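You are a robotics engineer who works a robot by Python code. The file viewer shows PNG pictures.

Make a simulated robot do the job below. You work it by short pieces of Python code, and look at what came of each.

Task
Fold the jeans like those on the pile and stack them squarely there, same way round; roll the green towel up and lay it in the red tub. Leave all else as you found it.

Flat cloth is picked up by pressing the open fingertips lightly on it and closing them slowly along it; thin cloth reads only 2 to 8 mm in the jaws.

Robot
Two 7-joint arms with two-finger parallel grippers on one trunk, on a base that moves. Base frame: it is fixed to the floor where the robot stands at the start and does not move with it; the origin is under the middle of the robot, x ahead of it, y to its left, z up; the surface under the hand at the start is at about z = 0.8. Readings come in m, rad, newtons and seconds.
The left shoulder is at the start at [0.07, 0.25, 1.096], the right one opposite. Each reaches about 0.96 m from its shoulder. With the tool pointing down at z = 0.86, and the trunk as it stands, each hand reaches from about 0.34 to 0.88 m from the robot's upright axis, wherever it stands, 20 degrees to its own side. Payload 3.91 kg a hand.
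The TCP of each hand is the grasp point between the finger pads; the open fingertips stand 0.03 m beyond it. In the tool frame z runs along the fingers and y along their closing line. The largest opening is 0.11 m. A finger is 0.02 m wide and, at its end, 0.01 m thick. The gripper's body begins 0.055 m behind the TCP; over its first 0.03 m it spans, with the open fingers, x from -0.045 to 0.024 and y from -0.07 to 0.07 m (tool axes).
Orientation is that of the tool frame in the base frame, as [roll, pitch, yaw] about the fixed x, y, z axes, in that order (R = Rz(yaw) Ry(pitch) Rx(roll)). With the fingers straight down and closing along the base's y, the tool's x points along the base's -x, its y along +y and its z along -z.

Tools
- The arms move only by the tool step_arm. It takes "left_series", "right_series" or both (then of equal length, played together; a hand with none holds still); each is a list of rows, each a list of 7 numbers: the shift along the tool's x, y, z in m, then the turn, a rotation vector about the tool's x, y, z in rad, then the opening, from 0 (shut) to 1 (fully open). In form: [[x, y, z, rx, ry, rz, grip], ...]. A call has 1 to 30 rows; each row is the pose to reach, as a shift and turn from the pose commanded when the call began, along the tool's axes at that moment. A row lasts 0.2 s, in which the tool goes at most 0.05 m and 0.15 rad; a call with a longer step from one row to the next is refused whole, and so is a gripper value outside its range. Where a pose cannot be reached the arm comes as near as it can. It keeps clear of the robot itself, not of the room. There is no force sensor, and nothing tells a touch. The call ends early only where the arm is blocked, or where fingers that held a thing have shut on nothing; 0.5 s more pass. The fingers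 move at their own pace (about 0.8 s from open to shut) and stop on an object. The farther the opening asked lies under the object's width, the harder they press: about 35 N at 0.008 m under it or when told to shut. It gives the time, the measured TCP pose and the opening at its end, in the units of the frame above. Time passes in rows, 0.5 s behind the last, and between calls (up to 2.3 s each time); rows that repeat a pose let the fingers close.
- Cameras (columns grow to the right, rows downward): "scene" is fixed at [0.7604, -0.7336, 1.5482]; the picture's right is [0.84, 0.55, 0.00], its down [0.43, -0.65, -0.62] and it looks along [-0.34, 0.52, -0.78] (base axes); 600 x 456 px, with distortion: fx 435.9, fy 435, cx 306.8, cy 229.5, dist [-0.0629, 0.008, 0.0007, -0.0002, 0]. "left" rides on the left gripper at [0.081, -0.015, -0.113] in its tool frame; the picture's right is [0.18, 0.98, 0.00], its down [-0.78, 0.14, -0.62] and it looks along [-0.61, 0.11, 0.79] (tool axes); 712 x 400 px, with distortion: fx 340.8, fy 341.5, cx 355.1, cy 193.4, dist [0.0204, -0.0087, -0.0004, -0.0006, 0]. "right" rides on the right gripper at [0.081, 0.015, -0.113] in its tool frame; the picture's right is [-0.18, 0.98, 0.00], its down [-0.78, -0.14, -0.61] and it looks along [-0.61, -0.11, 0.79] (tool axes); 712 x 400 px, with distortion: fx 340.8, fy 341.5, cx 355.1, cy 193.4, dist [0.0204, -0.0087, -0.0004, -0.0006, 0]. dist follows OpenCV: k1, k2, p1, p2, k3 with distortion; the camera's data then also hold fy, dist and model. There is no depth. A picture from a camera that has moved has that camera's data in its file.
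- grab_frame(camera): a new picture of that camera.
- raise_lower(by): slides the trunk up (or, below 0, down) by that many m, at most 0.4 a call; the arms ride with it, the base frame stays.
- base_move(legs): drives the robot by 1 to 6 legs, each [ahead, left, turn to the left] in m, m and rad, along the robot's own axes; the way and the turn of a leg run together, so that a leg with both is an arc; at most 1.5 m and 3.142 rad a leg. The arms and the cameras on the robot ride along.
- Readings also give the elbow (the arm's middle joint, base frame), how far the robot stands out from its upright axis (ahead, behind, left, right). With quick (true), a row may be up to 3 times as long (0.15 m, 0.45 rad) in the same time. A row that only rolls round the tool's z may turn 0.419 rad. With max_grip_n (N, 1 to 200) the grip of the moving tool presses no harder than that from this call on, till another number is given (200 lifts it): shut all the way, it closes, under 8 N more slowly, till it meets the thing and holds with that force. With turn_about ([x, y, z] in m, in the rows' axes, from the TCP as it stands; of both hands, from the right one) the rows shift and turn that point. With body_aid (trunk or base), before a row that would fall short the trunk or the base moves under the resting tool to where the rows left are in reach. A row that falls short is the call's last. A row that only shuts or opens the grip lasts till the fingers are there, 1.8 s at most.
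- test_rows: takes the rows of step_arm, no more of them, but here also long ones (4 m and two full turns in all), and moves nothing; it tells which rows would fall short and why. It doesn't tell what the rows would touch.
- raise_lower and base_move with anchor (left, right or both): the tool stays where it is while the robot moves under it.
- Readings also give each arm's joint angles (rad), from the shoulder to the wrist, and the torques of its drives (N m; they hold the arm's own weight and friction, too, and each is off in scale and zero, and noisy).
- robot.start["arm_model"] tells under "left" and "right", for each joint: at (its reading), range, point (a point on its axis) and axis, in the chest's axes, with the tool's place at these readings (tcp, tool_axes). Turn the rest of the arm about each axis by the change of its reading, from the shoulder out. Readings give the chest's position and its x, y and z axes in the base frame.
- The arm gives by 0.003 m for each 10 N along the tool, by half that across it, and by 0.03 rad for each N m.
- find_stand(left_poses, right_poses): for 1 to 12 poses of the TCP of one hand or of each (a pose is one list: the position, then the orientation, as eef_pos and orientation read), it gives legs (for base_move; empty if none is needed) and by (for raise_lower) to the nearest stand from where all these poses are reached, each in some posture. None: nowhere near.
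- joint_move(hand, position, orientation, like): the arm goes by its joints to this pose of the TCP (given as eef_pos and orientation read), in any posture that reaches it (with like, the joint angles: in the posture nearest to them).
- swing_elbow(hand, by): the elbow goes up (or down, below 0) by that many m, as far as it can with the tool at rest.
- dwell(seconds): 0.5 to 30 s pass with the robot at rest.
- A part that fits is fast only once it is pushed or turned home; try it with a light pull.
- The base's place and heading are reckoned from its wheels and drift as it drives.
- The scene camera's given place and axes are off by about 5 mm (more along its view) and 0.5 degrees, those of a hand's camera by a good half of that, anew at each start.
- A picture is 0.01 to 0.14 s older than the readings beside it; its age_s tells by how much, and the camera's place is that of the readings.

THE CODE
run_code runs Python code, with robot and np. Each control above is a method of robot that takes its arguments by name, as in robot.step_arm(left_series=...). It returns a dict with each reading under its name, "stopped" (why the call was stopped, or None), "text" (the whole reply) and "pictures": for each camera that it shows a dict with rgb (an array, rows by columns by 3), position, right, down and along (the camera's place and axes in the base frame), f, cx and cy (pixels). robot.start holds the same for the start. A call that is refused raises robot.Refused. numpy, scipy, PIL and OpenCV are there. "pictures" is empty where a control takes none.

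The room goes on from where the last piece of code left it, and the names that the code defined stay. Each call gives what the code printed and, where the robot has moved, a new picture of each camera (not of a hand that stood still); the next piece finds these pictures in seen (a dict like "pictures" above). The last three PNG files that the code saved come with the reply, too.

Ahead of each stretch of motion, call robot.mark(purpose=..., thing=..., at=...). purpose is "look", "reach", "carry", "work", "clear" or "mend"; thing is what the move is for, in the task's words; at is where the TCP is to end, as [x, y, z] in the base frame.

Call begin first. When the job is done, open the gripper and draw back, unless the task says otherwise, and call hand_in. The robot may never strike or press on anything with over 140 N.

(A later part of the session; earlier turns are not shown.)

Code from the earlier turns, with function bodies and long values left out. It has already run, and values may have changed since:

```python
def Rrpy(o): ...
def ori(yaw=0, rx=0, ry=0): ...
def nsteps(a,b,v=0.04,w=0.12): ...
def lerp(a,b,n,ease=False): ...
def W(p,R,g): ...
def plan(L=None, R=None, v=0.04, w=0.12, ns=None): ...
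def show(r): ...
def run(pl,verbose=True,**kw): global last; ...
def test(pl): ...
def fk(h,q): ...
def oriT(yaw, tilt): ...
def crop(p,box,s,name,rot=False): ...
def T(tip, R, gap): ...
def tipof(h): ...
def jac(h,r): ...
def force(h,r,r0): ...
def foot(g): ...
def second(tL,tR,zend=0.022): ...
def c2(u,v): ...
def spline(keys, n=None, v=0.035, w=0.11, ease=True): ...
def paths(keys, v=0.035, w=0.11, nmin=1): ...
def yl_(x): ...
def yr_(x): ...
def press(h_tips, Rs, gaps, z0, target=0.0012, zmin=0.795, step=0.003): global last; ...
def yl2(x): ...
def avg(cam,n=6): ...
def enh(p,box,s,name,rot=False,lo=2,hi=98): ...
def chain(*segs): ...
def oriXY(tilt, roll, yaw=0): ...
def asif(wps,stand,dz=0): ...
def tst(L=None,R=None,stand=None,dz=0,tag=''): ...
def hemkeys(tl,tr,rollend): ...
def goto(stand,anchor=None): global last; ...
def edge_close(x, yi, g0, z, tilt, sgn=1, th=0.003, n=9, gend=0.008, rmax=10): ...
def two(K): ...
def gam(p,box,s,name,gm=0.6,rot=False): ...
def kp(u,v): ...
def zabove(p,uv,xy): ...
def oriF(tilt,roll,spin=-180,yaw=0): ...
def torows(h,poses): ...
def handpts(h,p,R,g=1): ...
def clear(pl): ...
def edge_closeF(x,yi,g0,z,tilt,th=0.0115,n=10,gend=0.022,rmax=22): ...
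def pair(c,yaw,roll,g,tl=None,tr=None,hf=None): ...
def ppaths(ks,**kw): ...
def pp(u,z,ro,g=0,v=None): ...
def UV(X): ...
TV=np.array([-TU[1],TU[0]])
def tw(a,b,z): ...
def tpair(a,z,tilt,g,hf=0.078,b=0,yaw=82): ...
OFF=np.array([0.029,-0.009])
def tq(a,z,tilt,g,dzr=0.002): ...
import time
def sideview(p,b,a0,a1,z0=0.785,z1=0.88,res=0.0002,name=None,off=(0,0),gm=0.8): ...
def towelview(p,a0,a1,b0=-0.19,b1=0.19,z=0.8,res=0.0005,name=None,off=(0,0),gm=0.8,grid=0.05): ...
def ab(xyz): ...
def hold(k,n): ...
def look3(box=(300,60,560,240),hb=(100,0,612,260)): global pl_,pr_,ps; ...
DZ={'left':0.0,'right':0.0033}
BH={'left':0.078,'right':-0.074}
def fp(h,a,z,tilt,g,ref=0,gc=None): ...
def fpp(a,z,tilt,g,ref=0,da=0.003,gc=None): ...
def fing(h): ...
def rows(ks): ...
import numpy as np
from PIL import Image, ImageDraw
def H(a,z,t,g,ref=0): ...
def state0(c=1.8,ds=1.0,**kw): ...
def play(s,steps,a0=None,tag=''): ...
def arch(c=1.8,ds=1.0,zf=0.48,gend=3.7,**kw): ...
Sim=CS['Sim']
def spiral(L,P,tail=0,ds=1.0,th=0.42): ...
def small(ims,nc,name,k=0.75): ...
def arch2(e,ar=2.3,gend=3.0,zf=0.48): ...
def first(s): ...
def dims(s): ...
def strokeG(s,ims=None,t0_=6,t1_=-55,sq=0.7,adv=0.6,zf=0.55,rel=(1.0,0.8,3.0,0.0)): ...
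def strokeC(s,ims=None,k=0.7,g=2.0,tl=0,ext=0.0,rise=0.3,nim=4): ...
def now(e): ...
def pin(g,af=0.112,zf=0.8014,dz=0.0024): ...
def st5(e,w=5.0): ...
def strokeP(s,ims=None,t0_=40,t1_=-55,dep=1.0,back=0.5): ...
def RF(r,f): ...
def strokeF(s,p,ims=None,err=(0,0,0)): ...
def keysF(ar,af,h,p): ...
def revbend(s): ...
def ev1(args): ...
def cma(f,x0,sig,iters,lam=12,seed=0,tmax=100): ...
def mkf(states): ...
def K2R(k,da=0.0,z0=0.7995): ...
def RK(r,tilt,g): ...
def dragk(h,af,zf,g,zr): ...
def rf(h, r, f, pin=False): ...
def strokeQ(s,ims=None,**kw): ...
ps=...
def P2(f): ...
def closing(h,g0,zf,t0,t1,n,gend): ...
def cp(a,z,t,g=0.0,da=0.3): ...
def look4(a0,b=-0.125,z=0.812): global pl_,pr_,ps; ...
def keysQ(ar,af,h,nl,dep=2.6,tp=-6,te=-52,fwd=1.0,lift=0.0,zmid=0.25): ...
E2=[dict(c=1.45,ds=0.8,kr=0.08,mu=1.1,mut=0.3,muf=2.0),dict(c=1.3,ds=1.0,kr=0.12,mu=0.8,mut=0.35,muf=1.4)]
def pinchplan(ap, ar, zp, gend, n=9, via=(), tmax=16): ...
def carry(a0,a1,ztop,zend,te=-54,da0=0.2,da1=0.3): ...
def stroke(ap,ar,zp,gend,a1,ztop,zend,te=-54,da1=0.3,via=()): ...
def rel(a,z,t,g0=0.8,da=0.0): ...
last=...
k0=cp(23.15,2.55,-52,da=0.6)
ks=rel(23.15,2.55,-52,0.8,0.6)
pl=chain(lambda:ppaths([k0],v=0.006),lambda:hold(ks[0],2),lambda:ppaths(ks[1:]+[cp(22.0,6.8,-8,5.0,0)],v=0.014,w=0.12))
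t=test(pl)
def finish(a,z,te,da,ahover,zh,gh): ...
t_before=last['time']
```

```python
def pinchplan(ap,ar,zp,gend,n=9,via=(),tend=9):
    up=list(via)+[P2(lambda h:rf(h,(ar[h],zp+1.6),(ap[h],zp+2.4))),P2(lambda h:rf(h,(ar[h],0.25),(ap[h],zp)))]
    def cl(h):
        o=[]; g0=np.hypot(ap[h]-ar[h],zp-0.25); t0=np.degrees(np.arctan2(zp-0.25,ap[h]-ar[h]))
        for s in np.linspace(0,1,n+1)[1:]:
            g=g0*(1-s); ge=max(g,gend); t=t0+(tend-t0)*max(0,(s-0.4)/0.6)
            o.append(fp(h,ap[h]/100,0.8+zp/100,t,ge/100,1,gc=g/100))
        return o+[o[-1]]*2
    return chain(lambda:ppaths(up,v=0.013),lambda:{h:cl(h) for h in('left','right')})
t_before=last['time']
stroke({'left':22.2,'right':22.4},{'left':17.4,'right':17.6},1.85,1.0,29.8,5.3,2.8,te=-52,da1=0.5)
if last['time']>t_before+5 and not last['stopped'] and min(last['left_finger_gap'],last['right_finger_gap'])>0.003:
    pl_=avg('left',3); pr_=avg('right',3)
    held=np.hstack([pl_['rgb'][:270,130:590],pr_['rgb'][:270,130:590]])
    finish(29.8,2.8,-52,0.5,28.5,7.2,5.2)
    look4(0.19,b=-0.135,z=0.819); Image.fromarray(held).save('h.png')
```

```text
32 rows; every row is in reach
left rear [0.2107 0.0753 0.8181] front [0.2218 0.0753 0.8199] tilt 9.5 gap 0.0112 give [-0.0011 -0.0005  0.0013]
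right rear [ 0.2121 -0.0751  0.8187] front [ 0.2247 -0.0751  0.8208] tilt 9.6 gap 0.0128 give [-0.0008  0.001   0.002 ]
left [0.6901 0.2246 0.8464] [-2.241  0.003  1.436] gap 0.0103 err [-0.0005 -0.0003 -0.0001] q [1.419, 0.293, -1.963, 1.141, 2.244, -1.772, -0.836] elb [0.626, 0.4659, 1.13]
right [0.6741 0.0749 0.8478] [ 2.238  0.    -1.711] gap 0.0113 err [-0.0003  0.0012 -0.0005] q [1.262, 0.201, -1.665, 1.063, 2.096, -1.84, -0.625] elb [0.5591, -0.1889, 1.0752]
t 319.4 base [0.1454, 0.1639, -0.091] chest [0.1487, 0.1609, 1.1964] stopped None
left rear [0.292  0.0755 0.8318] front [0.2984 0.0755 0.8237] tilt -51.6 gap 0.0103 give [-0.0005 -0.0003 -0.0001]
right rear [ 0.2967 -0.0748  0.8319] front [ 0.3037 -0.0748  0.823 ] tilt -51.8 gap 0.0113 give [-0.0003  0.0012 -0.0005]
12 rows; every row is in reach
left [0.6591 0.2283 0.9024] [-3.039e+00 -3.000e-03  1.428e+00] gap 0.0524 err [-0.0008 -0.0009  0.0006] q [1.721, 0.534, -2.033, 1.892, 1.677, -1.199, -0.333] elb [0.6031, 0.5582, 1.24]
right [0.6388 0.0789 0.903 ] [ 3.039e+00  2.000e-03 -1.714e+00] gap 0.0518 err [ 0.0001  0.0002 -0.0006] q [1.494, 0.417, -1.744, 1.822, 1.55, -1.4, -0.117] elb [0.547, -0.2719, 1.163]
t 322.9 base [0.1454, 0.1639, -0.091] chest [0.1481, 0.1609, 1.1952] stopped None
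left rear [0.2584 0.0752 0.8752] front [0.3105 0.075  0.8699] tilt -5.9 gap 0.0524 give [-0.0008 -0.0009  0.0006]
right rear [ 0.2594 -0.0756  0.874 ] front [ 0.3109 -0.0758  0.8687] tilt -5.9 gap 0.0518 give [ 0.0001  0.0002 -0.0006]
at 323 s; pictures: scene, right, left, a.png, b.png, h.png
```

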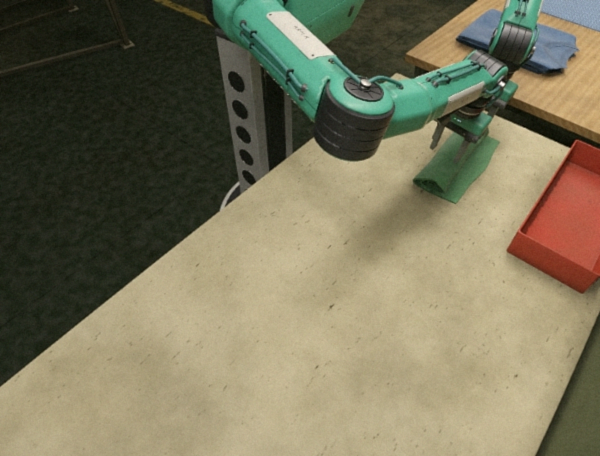

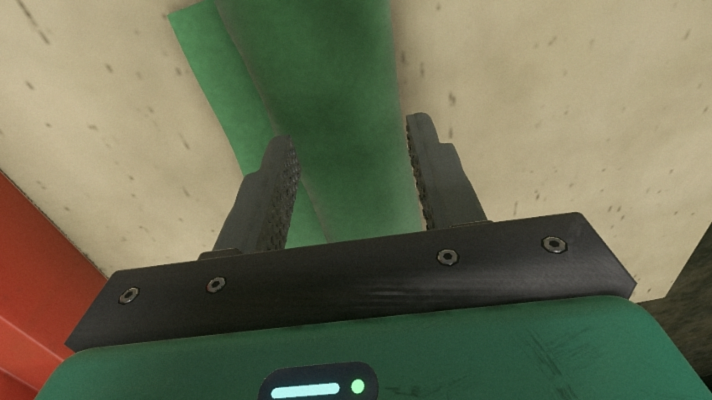

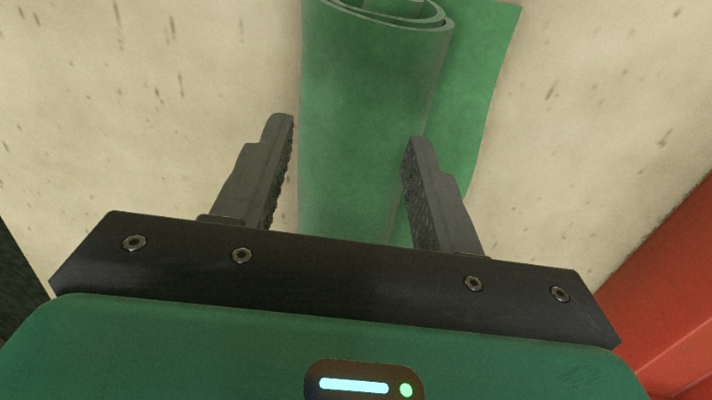

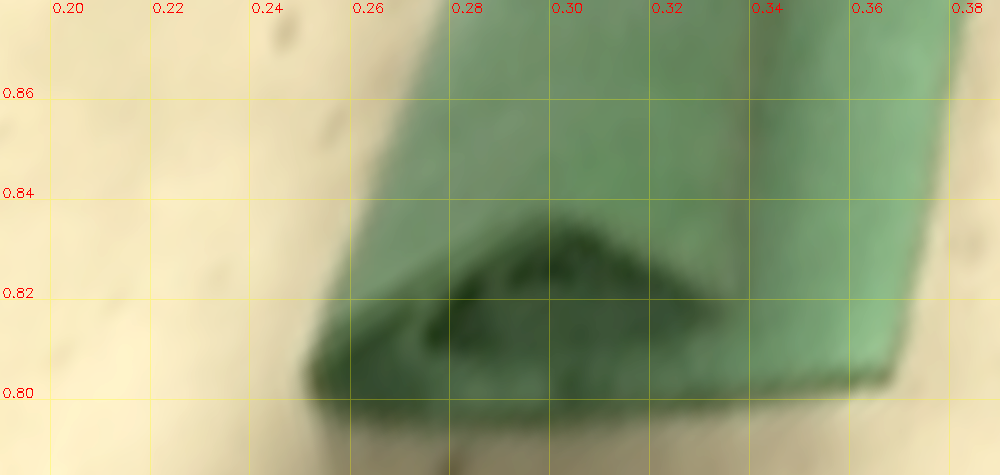

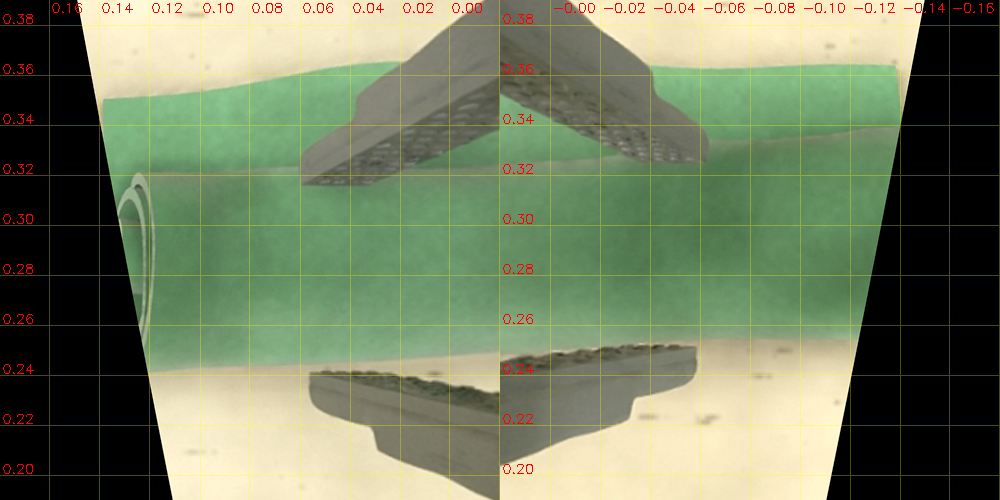

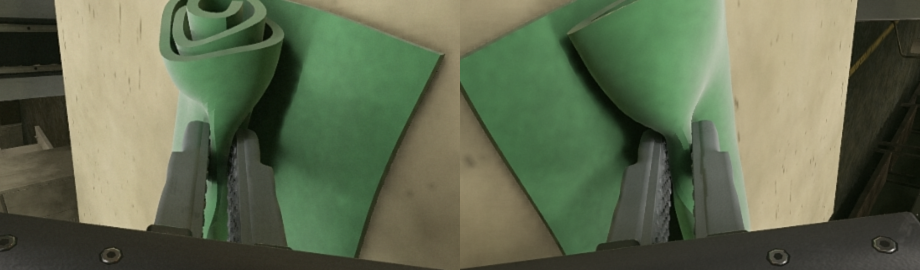

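```python
L_=towelview(pl_,0.3,0.72,-0.25,0.25,z=0.8,res=0.001,grid=0.05); R_=towelview(pr_,0.3,0.72,-0.25,0.25,z=0.802,res=0.001,grid=0.05)
Image.fromarray(np.hstack([L_,R_])).save('a.png')
A_=towelview(ps,0.3,0.75,-0.25,0.25,z=0.8,res=0.0008,grid=0.05,off=OFF[:2]); B_=towelview(ps,0.3,0.75,-0.25,0.25,z=0.868,res=0.0008,grid=0.05,off=OFF[:2])
Image.fromarray(np.hstack([A_,B_])).save('b.png')
```

```text
at 323 s; pictures: a.png, b.png
```

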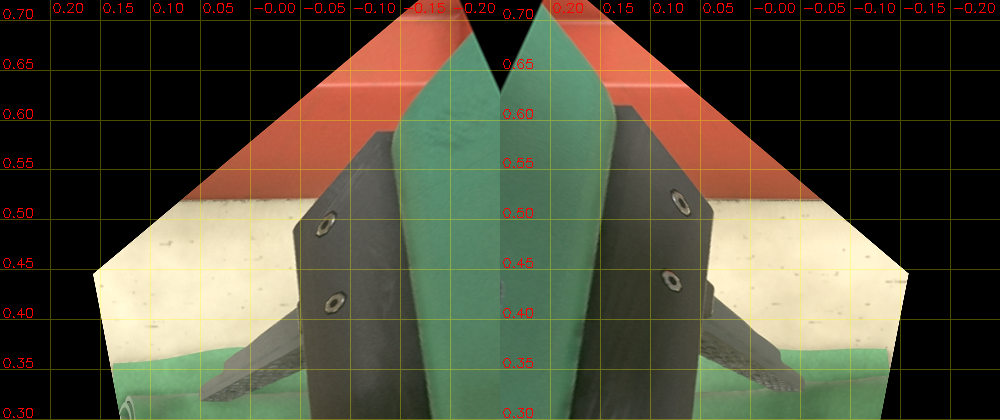

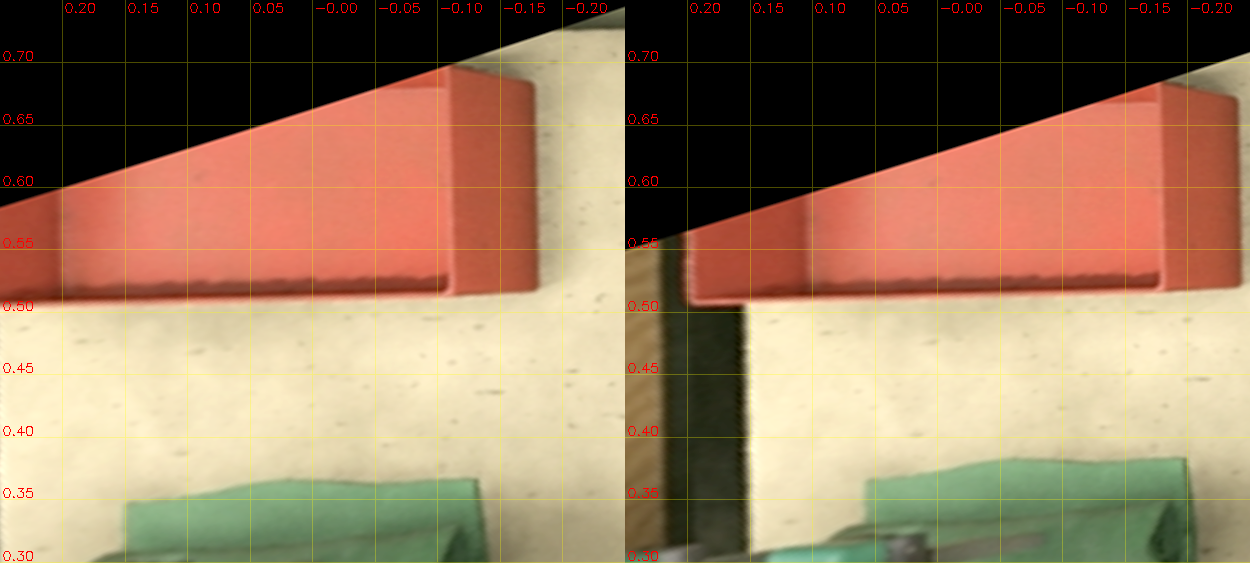

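```python
def tubclear(pl):
    # least distance of the hand's hull points to the tub's walls
    best=9
    for h in pl:
        for p,R,g in pl[h]:
            P=[[x,y,z] for x in(-0.045,0.024) for y in(-0.073,0.073) for z in np.linspace(-0.055,-0.115,5)]
            P+=[[x,s*(g*0.055+w),z] for x in(-0.01,0.01) for s in(-1,1) for z,w in((0.03,0.01),(0.01,0.016),(-0.02,0.018),(-0.05,0.02))]
            P+=[[x,y,z] for x in(0.06,0.11) for y in(-0.045,0.045) for z in(-0.095,-0.14)]
            Q=np.array([ab(q) for q in R.apply(np.array(P))+p])
            for lo,hi in(((0.515,-0.18),(0.523,0.2)),((0.682,-0.18),(0.69,0.2)),((0.515,-0.182),(0.69,-0.174)),((0.515,0.194),(0.69,0.202))):
                d=np.maximum(np.maximum(np.array([*lo,0.8])-Q,Q-np.array([*hi,0.872])),0); best=min(best,np.linalg.norm(d,axis=1).min())
    print('tub clearance',round(best,3)); return best
ap={'left':28.7,'right':29.1}; ar={'left':23.7,'right':24.1}
ks=carry(28.4,36.6,5.7,3.1,-36,0.4,0.3); kr_=rel(36.6,3.1,-36,1.1,0.3)
tail=[kr_[0],cp(37.9,4.4,-30,3.2,0.3),cp(37.8,6.6,-14,5.0,0.2),cp(35.6,7.6,-2,9.0,0)]
full=chain(lambda:pinchplan(ap,ar,2.17,1.2),lambda:ppaths(ks,v=0.012,w=0.1),lambda:hold(tail[0],2),lambda:ppaths(tail[1:],v=0.014,w=0.12))
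ok=tubclear(full)>0.015 and 'every row is in reach' in test(full)['text']
if ok:
    t_before=last['time']
    stroke(ap,ar,2.17,1.2,36.6,5.7,3.1,te=-36,da1=0.3)
    look3(box=(340,80,600,260),hb=(130,0,590,270))
```

```text
tub clearance 0.024
40 rows; every row is in reach
31 rows; every row is in reach
left rear [0.2761 0.0743 0.8217] front [0.2839 0.0743 0.823 ] tilt 9.4 gap 0.0079 give [-0.0015 -0.0014  0.0015]
right rear [ 0.2796 -0.0746  0.8217] front [ 0.2898 -0.0747  0.8233] tilt 9.3 gap 0.0104 give [-0.0003  0.0013  0.0017]
left [0.7521 0.2149 0.8564] [-2.517  0.005  1.435] gap 0.0074 err [-0.0008 -0.0012  0.0011] q [1.508, 0.265, -1.998, 1.094, 2.145, -1.618, -0.888] elb [0.6322, 0.4539, 1.163]
right [0.7349 0.0654 0.8576] [ 2.512  0.003 -1.711] gap 0.0094 err [0.0001 0.0002 0.0005] q [1.365, 0.187, -1.717, 1.023, 1.977, -1.707, -0.695] elb [0.5712, -0.184, 1.112]
t 329.7 base [0.1454, 0.1639, -0.091] chest [0.1487, 0.1609, 1.1959] stopped None
left rear [0.3609 0.0745 0.8342] front [0.3669 0.0745 0.8299] tilt -35.8 gap 0.0074 give [-0.0008 -0.0012  0.0011]
right rear [ 0.3638 -0.0757  0.8343] front [ 0.3714 -0.0757  0.8288] tilt -36.1 gap 0.0094 give [0.0001 0.0002 0.0005]
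at 330 s; pictures: scene, right, left, s.png, l.png, r.png
```

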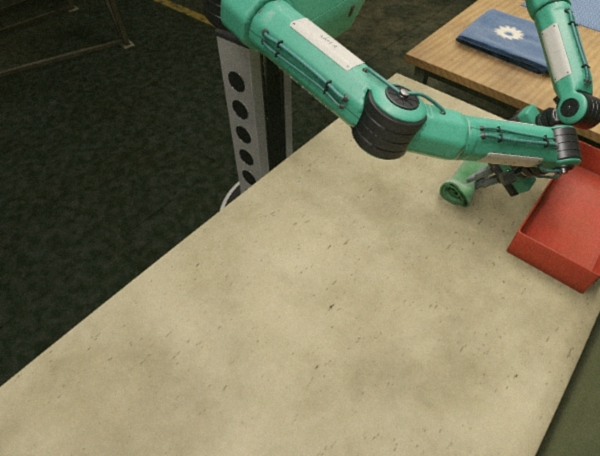

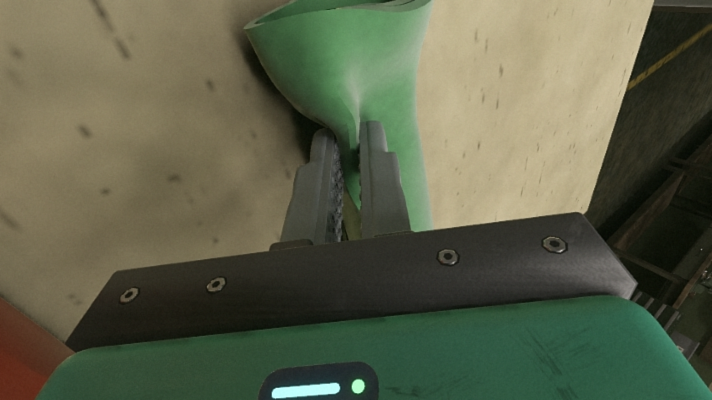

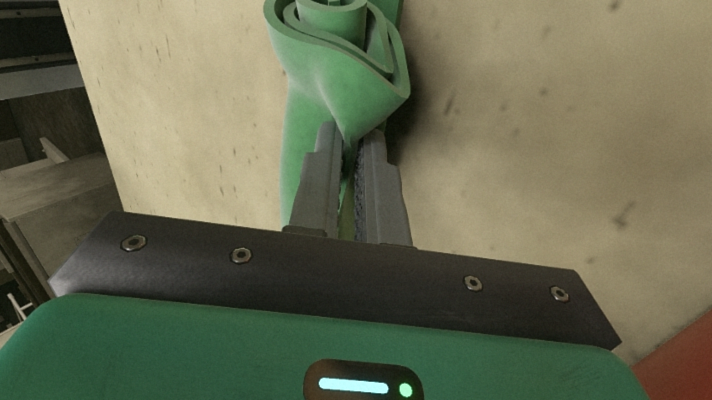

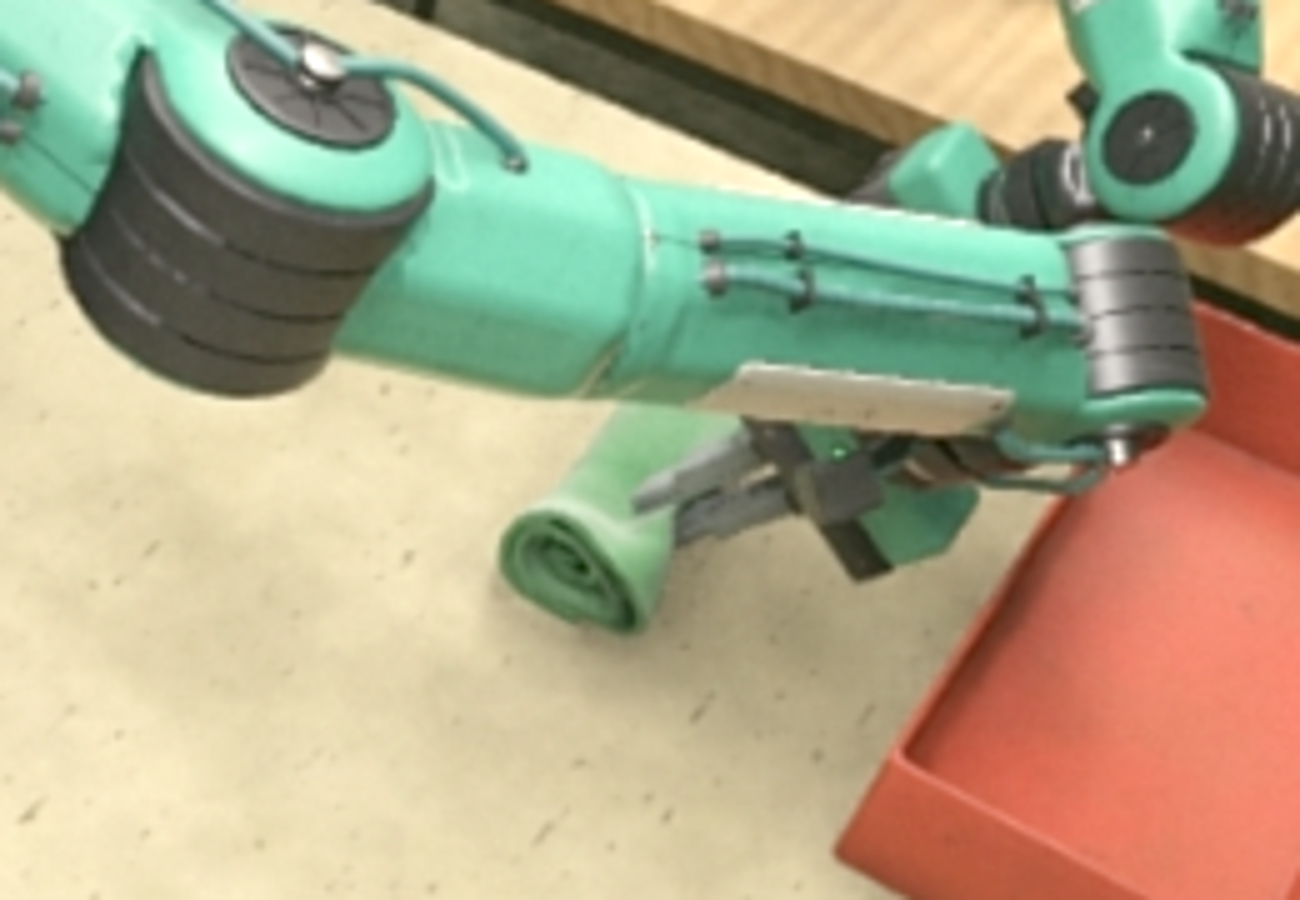

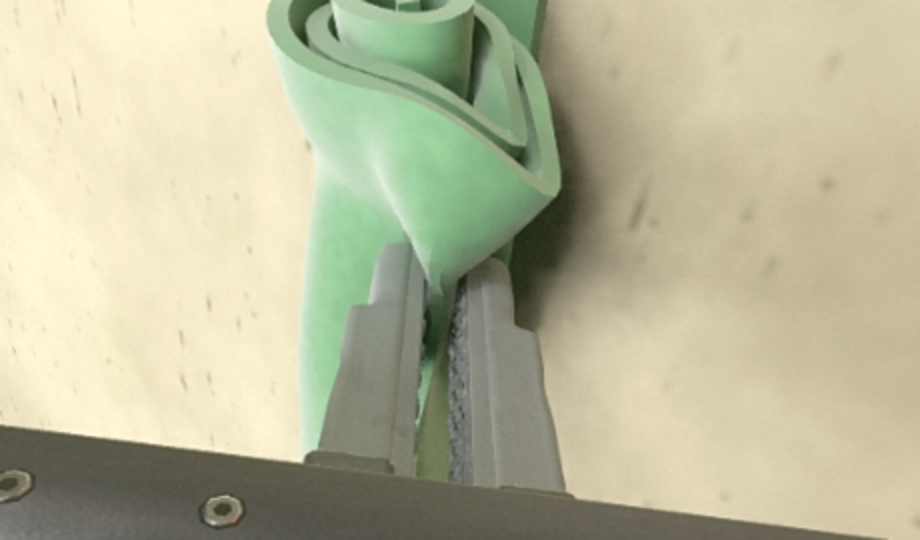

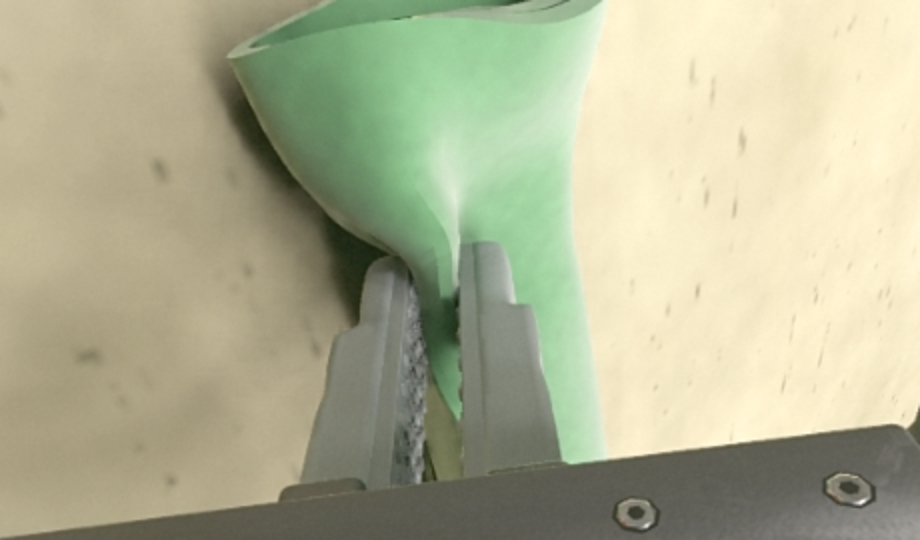

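```python
k0=cp(37.1,3.0,-35,0,0.2); kr_=rel(37.1,3.0,-35,1.0,0.2)
tail=[kr_[0],cp(38.2,4.3,-28,3.2,0.2),cp(37.9,6.6,-13,5.5,0.2),cp(35.6,7.4,0,9.8,0.3)]
pl=chain(lambda:ppaths([k0],v=0.006),lambda:hold(tail[0],2),lambda:ppaths(tail[1:],v=0.014,w=0.12))
if tubclear(pl)>0.015 and 'every row is in reach' in test(pl)['text']:
    robot.mark(purpose='work',thing='green towel',at=[float(v) for v in pl['right'][-1][0]])
    r=run(pl); fing('left'); fing('right'); look4(0.25,b=-0.135,z=0.819); gam(ps,(340,80,600,260),5,'s.png',0.8)
```

```text
tub clearance 0.021
10 rows; every row is in reach
left [0.7253 0.2194 0.9052] [3.14 0.   1.43] gap 0.0983 err [-0.0003 -0.0006  0.0012] q [1.765, 0.469, -2.093, 1.74, 1.676, -1.117, -0.419] elb [0.609, 0.5349, 1.2569]
right [0.7072 0.0694 0.9056] [-3.138e+00  2.000e-03 -1.714e+00] gap 0.0976 err [-0.0002  0.0004 -0.0002] q [1.55, 0.382, -1.799, 1.67, 1.52, -1.333, -0.222] elb [0.554, -0.2601, 1.184]
t 332.1 base [0.1454, 0.1639, -0.091] chest [0.1481, 0.161, 1.1967] stopped None
left rear [0.3052 0.0754 0.8751] front [0.4035 0.0753 0.8753] tilt 0.1 gap 0.0983 give [-0.0003 -0.0006  0.0012]
right rear [ 0.3086 -0.0754  0.8736] front [ 0.4062 -0.0758  0.874 ] tilt 0.2 gap 0.0976 give [-0.0002  0.0004 -0.0002]
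at 332 s; pictures: scene, right, left, a.png, b.png, s.png
```

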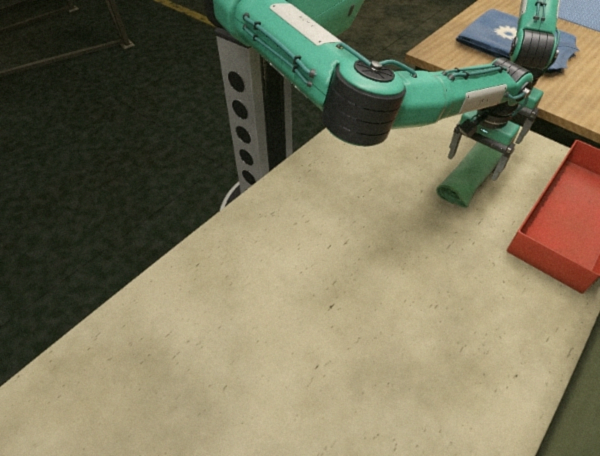

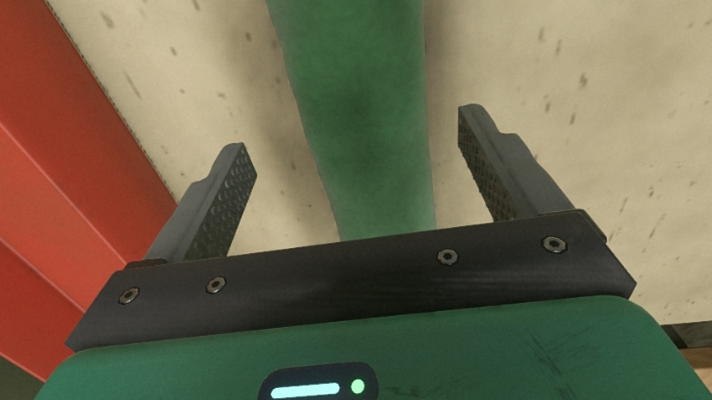

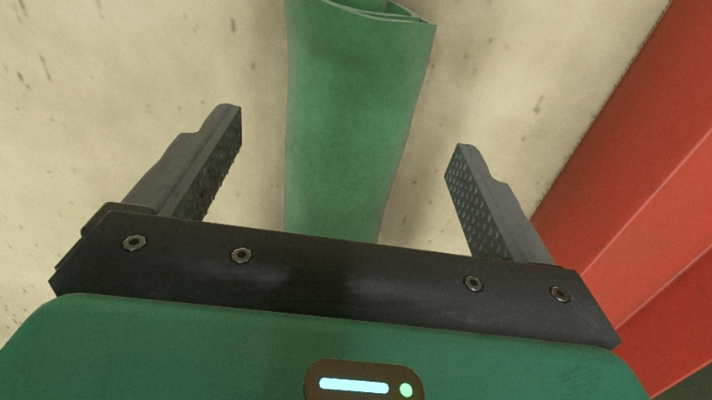

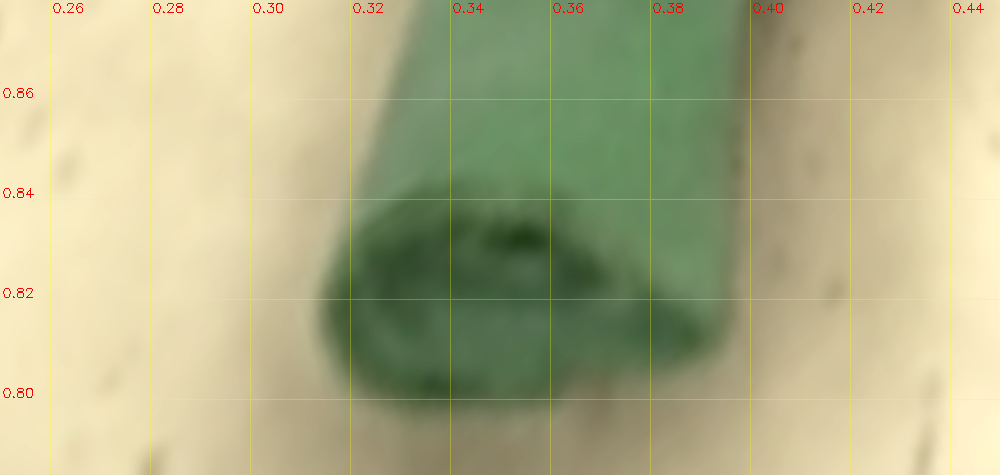

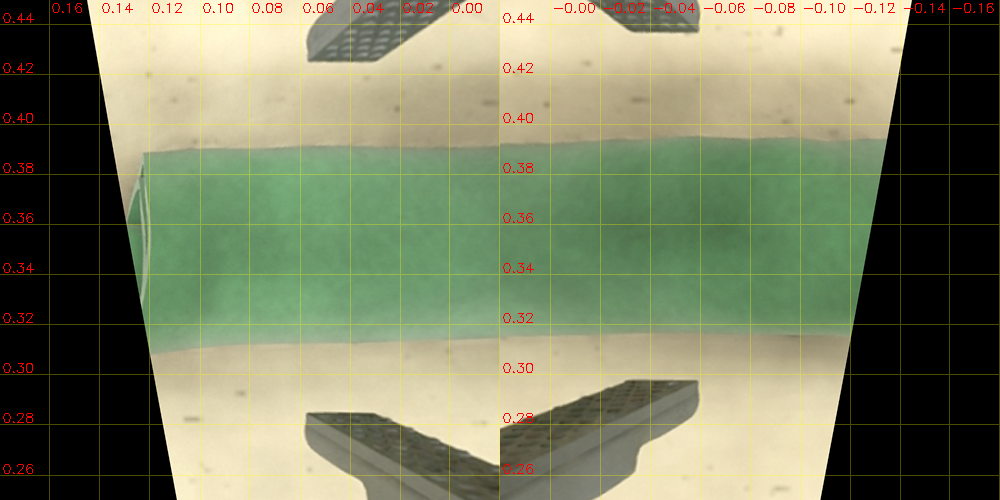

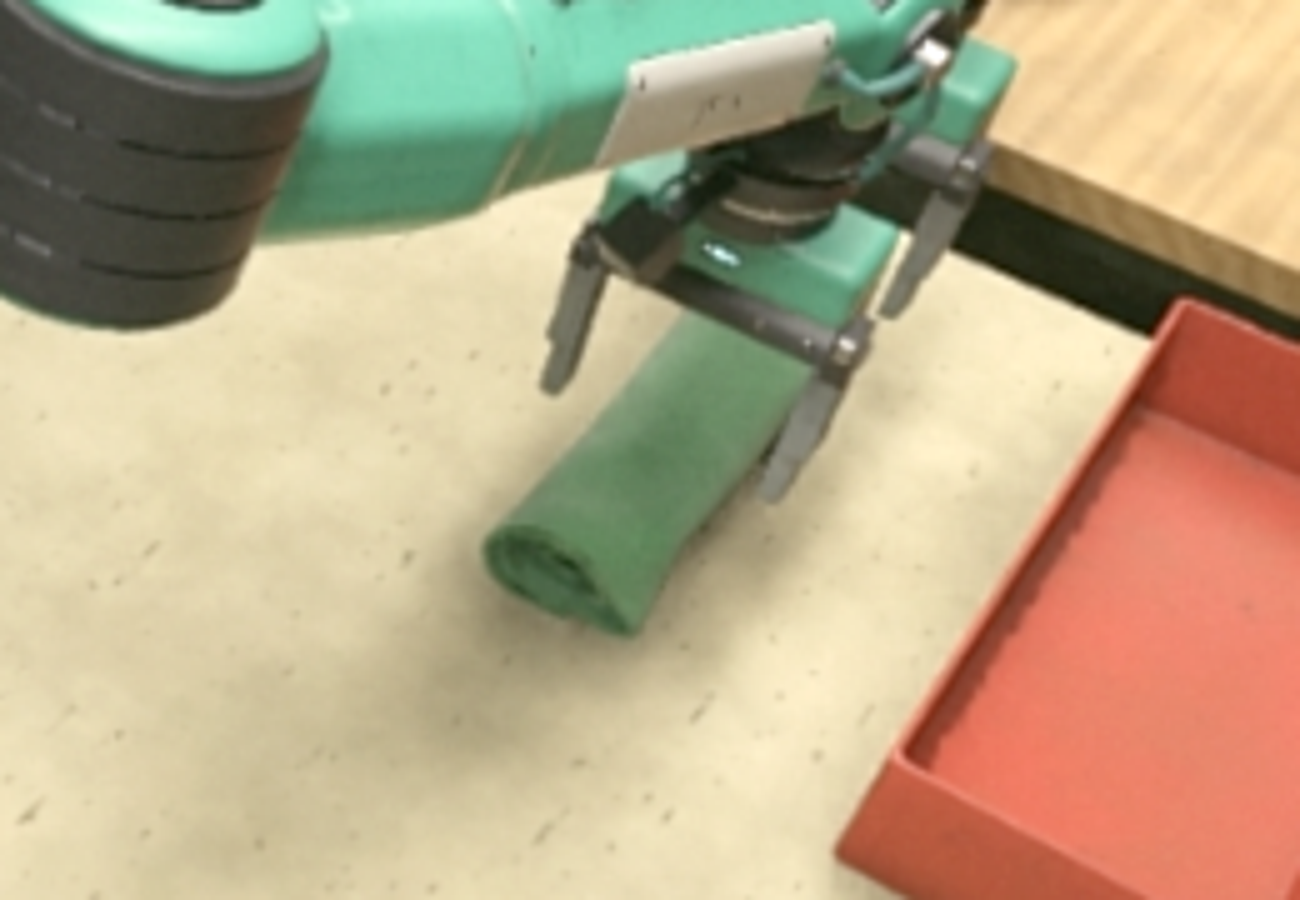

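```python
t0=time.time(); ims=[]
for e,gg in ((E2[0],4.0),(E2[0],3.0),(dict(E2[1],c=1.6),4.0),(dict(E2[1],c=1.6),3.0)):
    s=Sim(spiral(46,10,0.8,ds=e['ds'],th=0.46),**e)
    for i in range(50): s.step(s.hand)
    ar,af,h=dims(s); c=(ar+af)/2; a0=c-8
    s.hand=np.array([c,7,0,9.6]); s.move([c,0.35,0,9.6]); ims.append(s.draw(a0,Hh=11))
    for k in ([c,0.35,0,gg],[c,4.5,0,gg],[c-1,2.2,0,gg],[c-2.8,0.5,0,gg],[c-2.8,0.5,0,9]):
        s.move(k); ims.append(s.draw(a0,Hh=11))
    s.settle(40); ims.append(s.draw(a0,Hh=11)); print(np.round(dims(s),1))
small(ims,7,'a.png'); print(time.time()-t0)
```

```text
[ 4.8 11.6  3.6]
[ 3.5 11.2  3. ]
[ 7.  13.9  3.8]
[ 5.5 11.6  4. ]
7.8540403842926025
at 332 s; pictures: a.png
```

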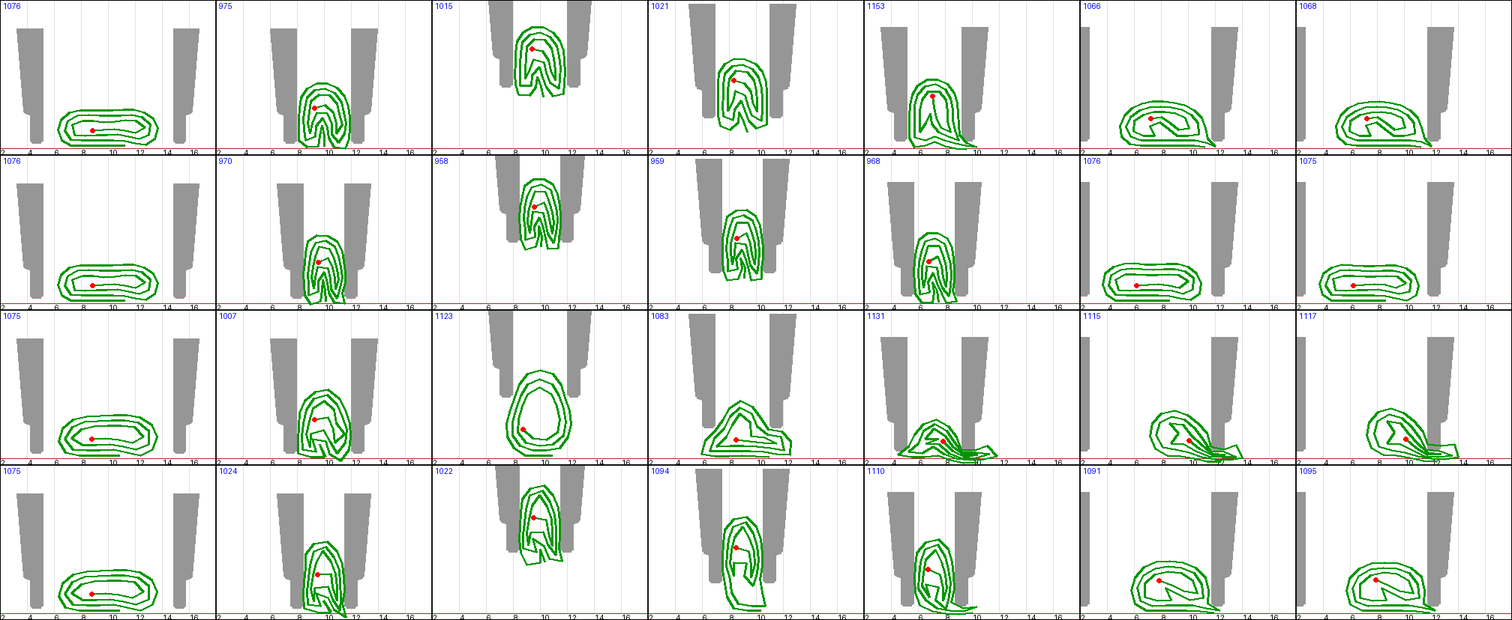

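```python
DZ['right']=0.0012
def cq(a,z,t,g,da=0.2,db=0.0):
    l,r_=cp(a,z,t,g,da); sh=np.r_[TV*db/100,0]; return (l[0]+sh,l[1],l[2]),(r_[0]+sh,r_[1],r_[2])
down=lambda:ppaths([cq(35.4,0.7,0,9.8)],v=0.016)
clo=lambda:rows([cq(35.4,0.7+1.2*max(0,(s-0.25)/0.75),0,9.8+(2.2-9.8)*s) for s in np.linspace(0,1,11)[1:]]+[cq(35.4,1.9,0,2.2)]*3)
lift=lambda:ppaths([cq(36.0,7.0,0,2.2),cq(40,12.5,2,2.2)],v=0.02)
over=lambda:ppaths([cq(50,14.5,5,2.2,0.3,0.3),cq(59.5,13.5,7,2.2,0.4,0.5),cq(61.3,9,6,2.2,0.4,0.5),cq(61.3,5.5,5,2.2,0.4,0.5),cq(60.2,2.4,4,2.2,0.4,0.5)],v=0.025)
outp=lambda:ppaths([cq(60.2,2.6,4,8.8,0.4,0.5),cq(60.0,12,5,8.8,0.4,0.5),cq(52,17,5,9.5,0.4,0.5)],v=0.025)
full=chain(down,clo,lift,over,outp); clear(full)
if tubclear(full)>0.01 and 'every row is in reach' in test(full)['text']:
    pl=chain(down,clo)
    robot.mark(purpose='reach',thing='green towel',at=[float(v) for v in pl['right'][-1][0]])
    r=run(pl,max_grip_n=6); fing('left'); fing('right')
    look3(box=(340,80,600,260),hb=(100,0,612,270))
```

```text
hand clearance 0.032 at row 19
tub clearance 0.013
51 rows; right hand would fall short: row 22 (row 22: the arm is stretched; short by 0.005 m and 0.0 rad; another posture of the arm reaches the last pose; with body_aid the robot looks for a place from which the rows are in reach)
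at 332 s; pictures: scene
```

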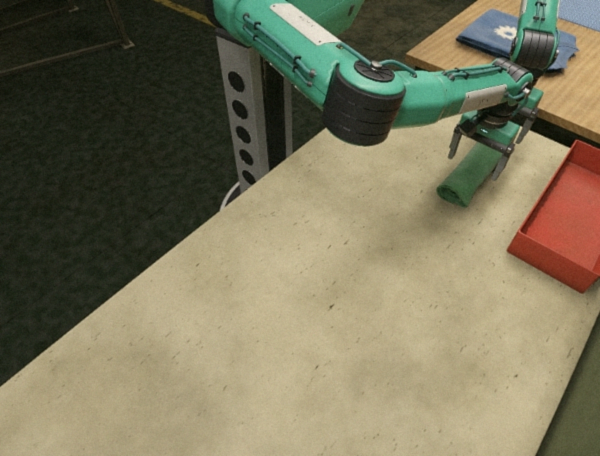

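```python
over=lambda:ppaths([cq(50,14.5,6,2.2,0.3,0.3),cq(59.3,13.5,10,2.2,0.4,0.5),cq(61.2,9,11,2.2,0.4,0.5),cq(61.3,5.5,11,2.2,0.4,0.5),cq(60.4,2.4,9,2.2,0.4,0.5)],v=0.025)
outp=lambda:ppaths([cq(60.6,2.8,8,8.4,0.4,0.5),cq(60.0,12,8,8.6,0.4,0.5),cq(52,17,6,9.5,0.4,0.5)],v=0.025)
full=chain(down,clo,lift,over,outp)
if tubclear(full)>0.01 and 'every row is in reach' in test(full)['text']:
    pl=chain(down,clo)
    robot.mark(purpose='reach',thing='green towel',at=[float(v) for v in pl['right'][-1][0]])
    r=run(pl,max_grip_n=6); fing('left'); fing('right')
    look3(box=(340,80,600,260),hb=(100,0,612,270))
```

```text
tub clearance 0.015
50 rows; every row is in reach
left [0.7236 0.2192 0.8501] [-3.140e+00  2.000e-03  1.429e+00] gap 0.0389 err [-0.0005 -0.001   0.0011] q [1.677, 0.443, -2.128, 1.696, 1.609, -1.051, -0.403] elb [0.616, 0.525, 1.226]
right [0.7046 0.0695 0.8497] [ 3.140e+00  2.000e-03 -1.714e+00] gap 0.041 err [-0.0003  0.0001 -0.0005] q [1.468, 0.365, -1.836, 1.628, 1.45, -1.272, -0.225] elb [0.5541, -0.253, 1.152]
t 337.7 base [0.1454, 0.1639, -0.091] chest [0.1483, 0.1608, 1.1966] stopped None
left rear [0.3332 0.0749 0.8201] front [0.3721 0.0748 0.8201] tilt -0.1 gap 0.0389 give [-0.0005 -0.001   0.0011]
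right rear [ 0.3341 -0.0758  0.8185] front [ 0.3751 -0.076   0.8185] tilt -0.1 gap 0.0410 give [-0.0003  0.0001 -0.0005]
at 338 s; pictures: scene, right, left, s.png, l.png, r.png
```

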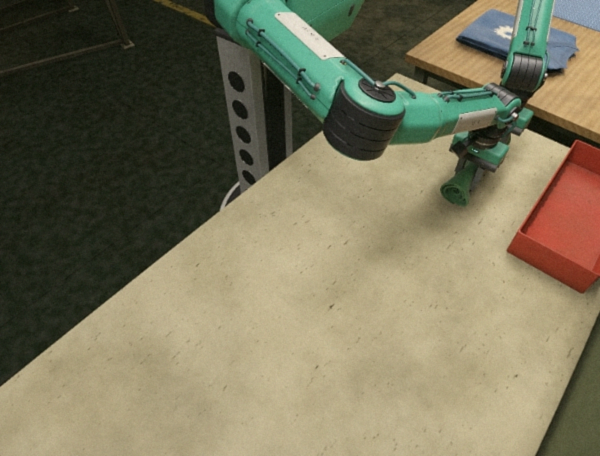

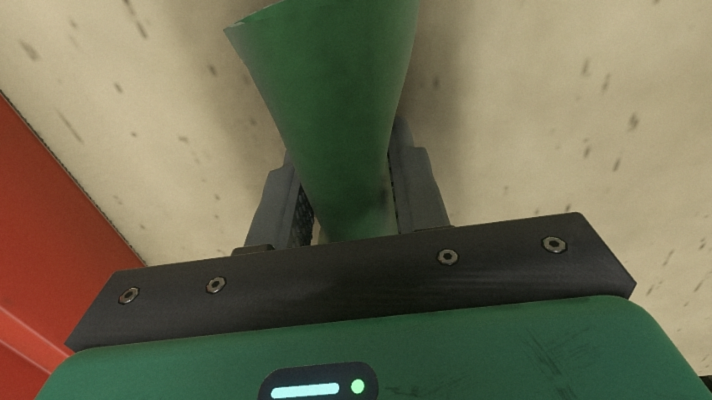

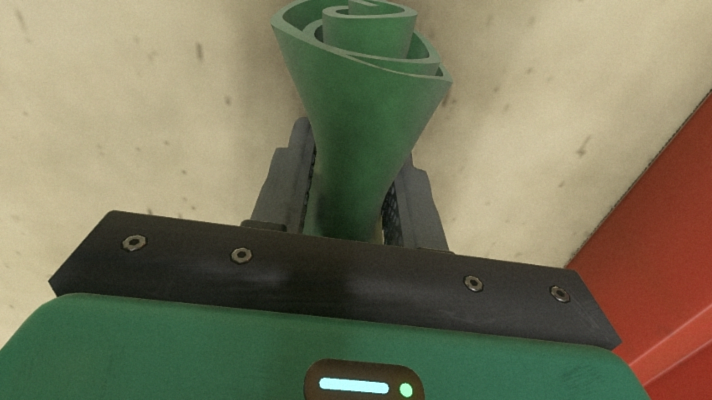

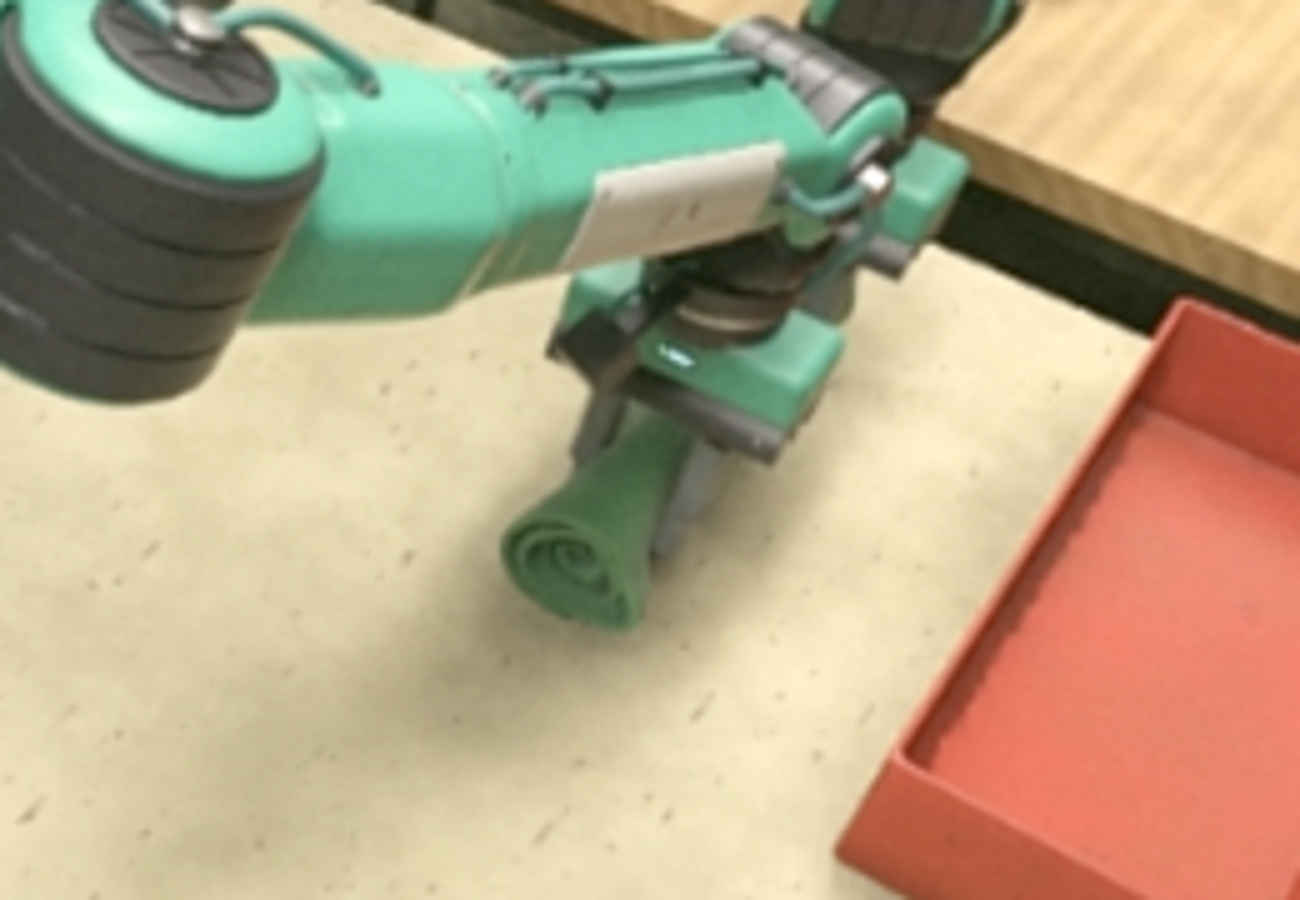

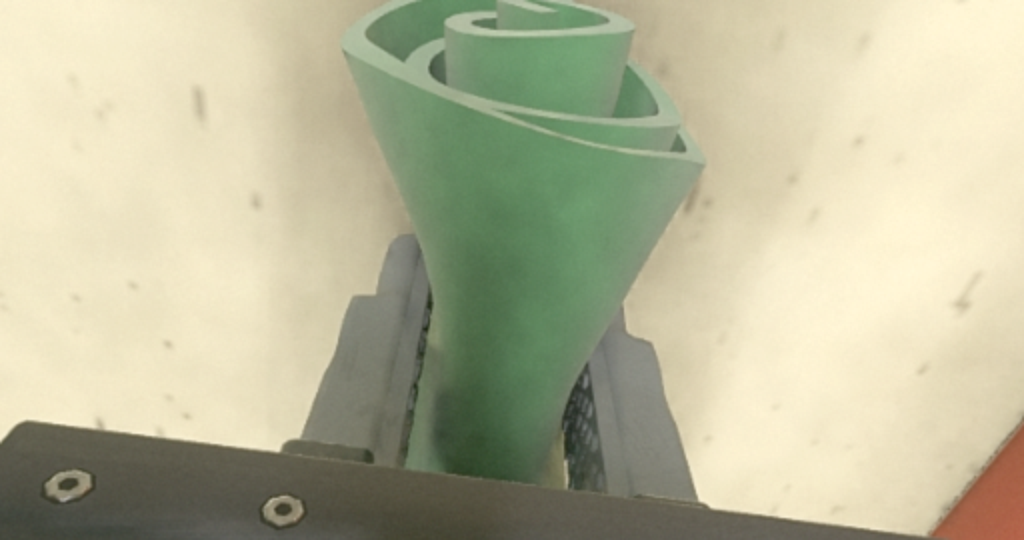

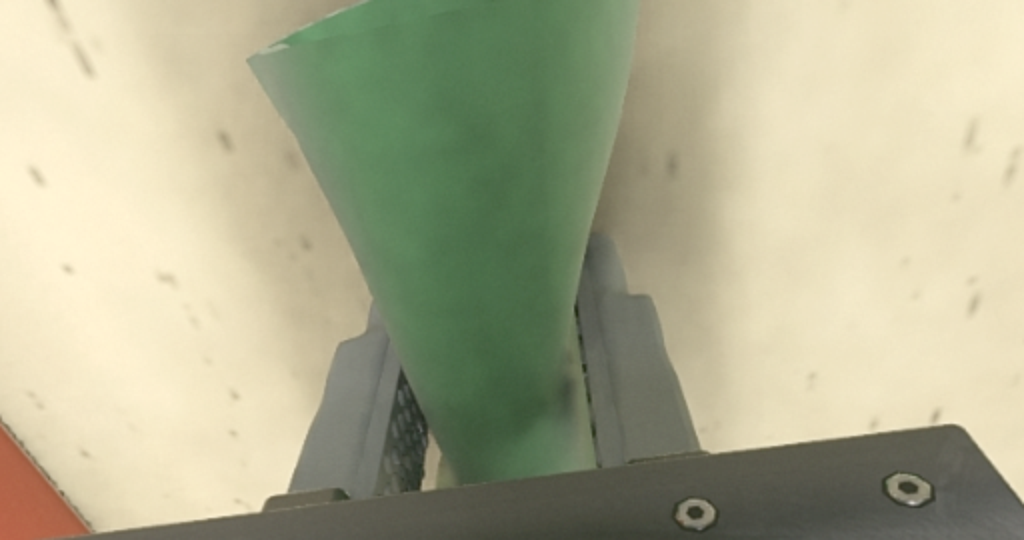

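```python
g=robot.grab_frame(camera='scene'); print({k:g.get(k) for k in('left_finger_gap','right_finger_gap','time')})
pl=ppaths([cq(35.5,4.0,0,2.2),cq(36.5,8.5,0,2.2),cq(41,13.5,2,2.2),cq(50,15,6,2.2,0.3,0.3),cq(59.3,14,10,2.2,0.4,0.5),cq(61.0,11,11,2.2,0.4,0.5)],v=0.02)
if 'every row is in reach' in test(pl)['text']:
    robot.mark(purpose='carry',thing='green towel',at=[float(v) for v in cq(60.4,2.4,9,2.2,0.4,0.5)[1][0]])
    r=run(pl); fing('left'); fing('right')
    look3(box=(400,90,600,300),hb=(0,0,712,400))
```

```text
{'left_finger_gap': None, 'right_finger_gap': None, 'time': None}
20 rows; every row is in reach
left [0.9715 0.1893 0.9398] [2.95 0.   1.43] gap 0.0245 err [-0.0001 -0.0012  0.0004] q [1.616, 0.15, -1.95, 0.784, 1.761, -1.178, -0.995] elb [0.6361, 0.408, 1.208]
right [0.9547 0.0387 0.9401] [-2.948e+00 -2.000e-03 -1.711e+00] gap 0.025 err [ 0.0003 -0.0007 -0.0005] q [1.525, 0.044, -1.714, 0.684, 1.524, -1.292, -0.859] elb [0.5879, -0.129, 1.1762]
t 342.9 base [0.1454, 0.1639, -0.091] chest [0.1497, 0.1605, 1.1965] stopped None
left rear [0.596  0.0798 0.908 ] front [0.62   0.0798 0.9127] tilt 11.0 gap 0.0245 give [-0.0001 -0.0012  0.0004]
right rear [ 0.6001 -0.0717  0.9071] front [ 0.6247 -0.0717  0.9119] tilt 11.1 gap 0.0250 give [ 0.0003 -0.0007 -0.0005]
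at 343 s; pictures: scene, right, left, s.png, l.png, r.png
```

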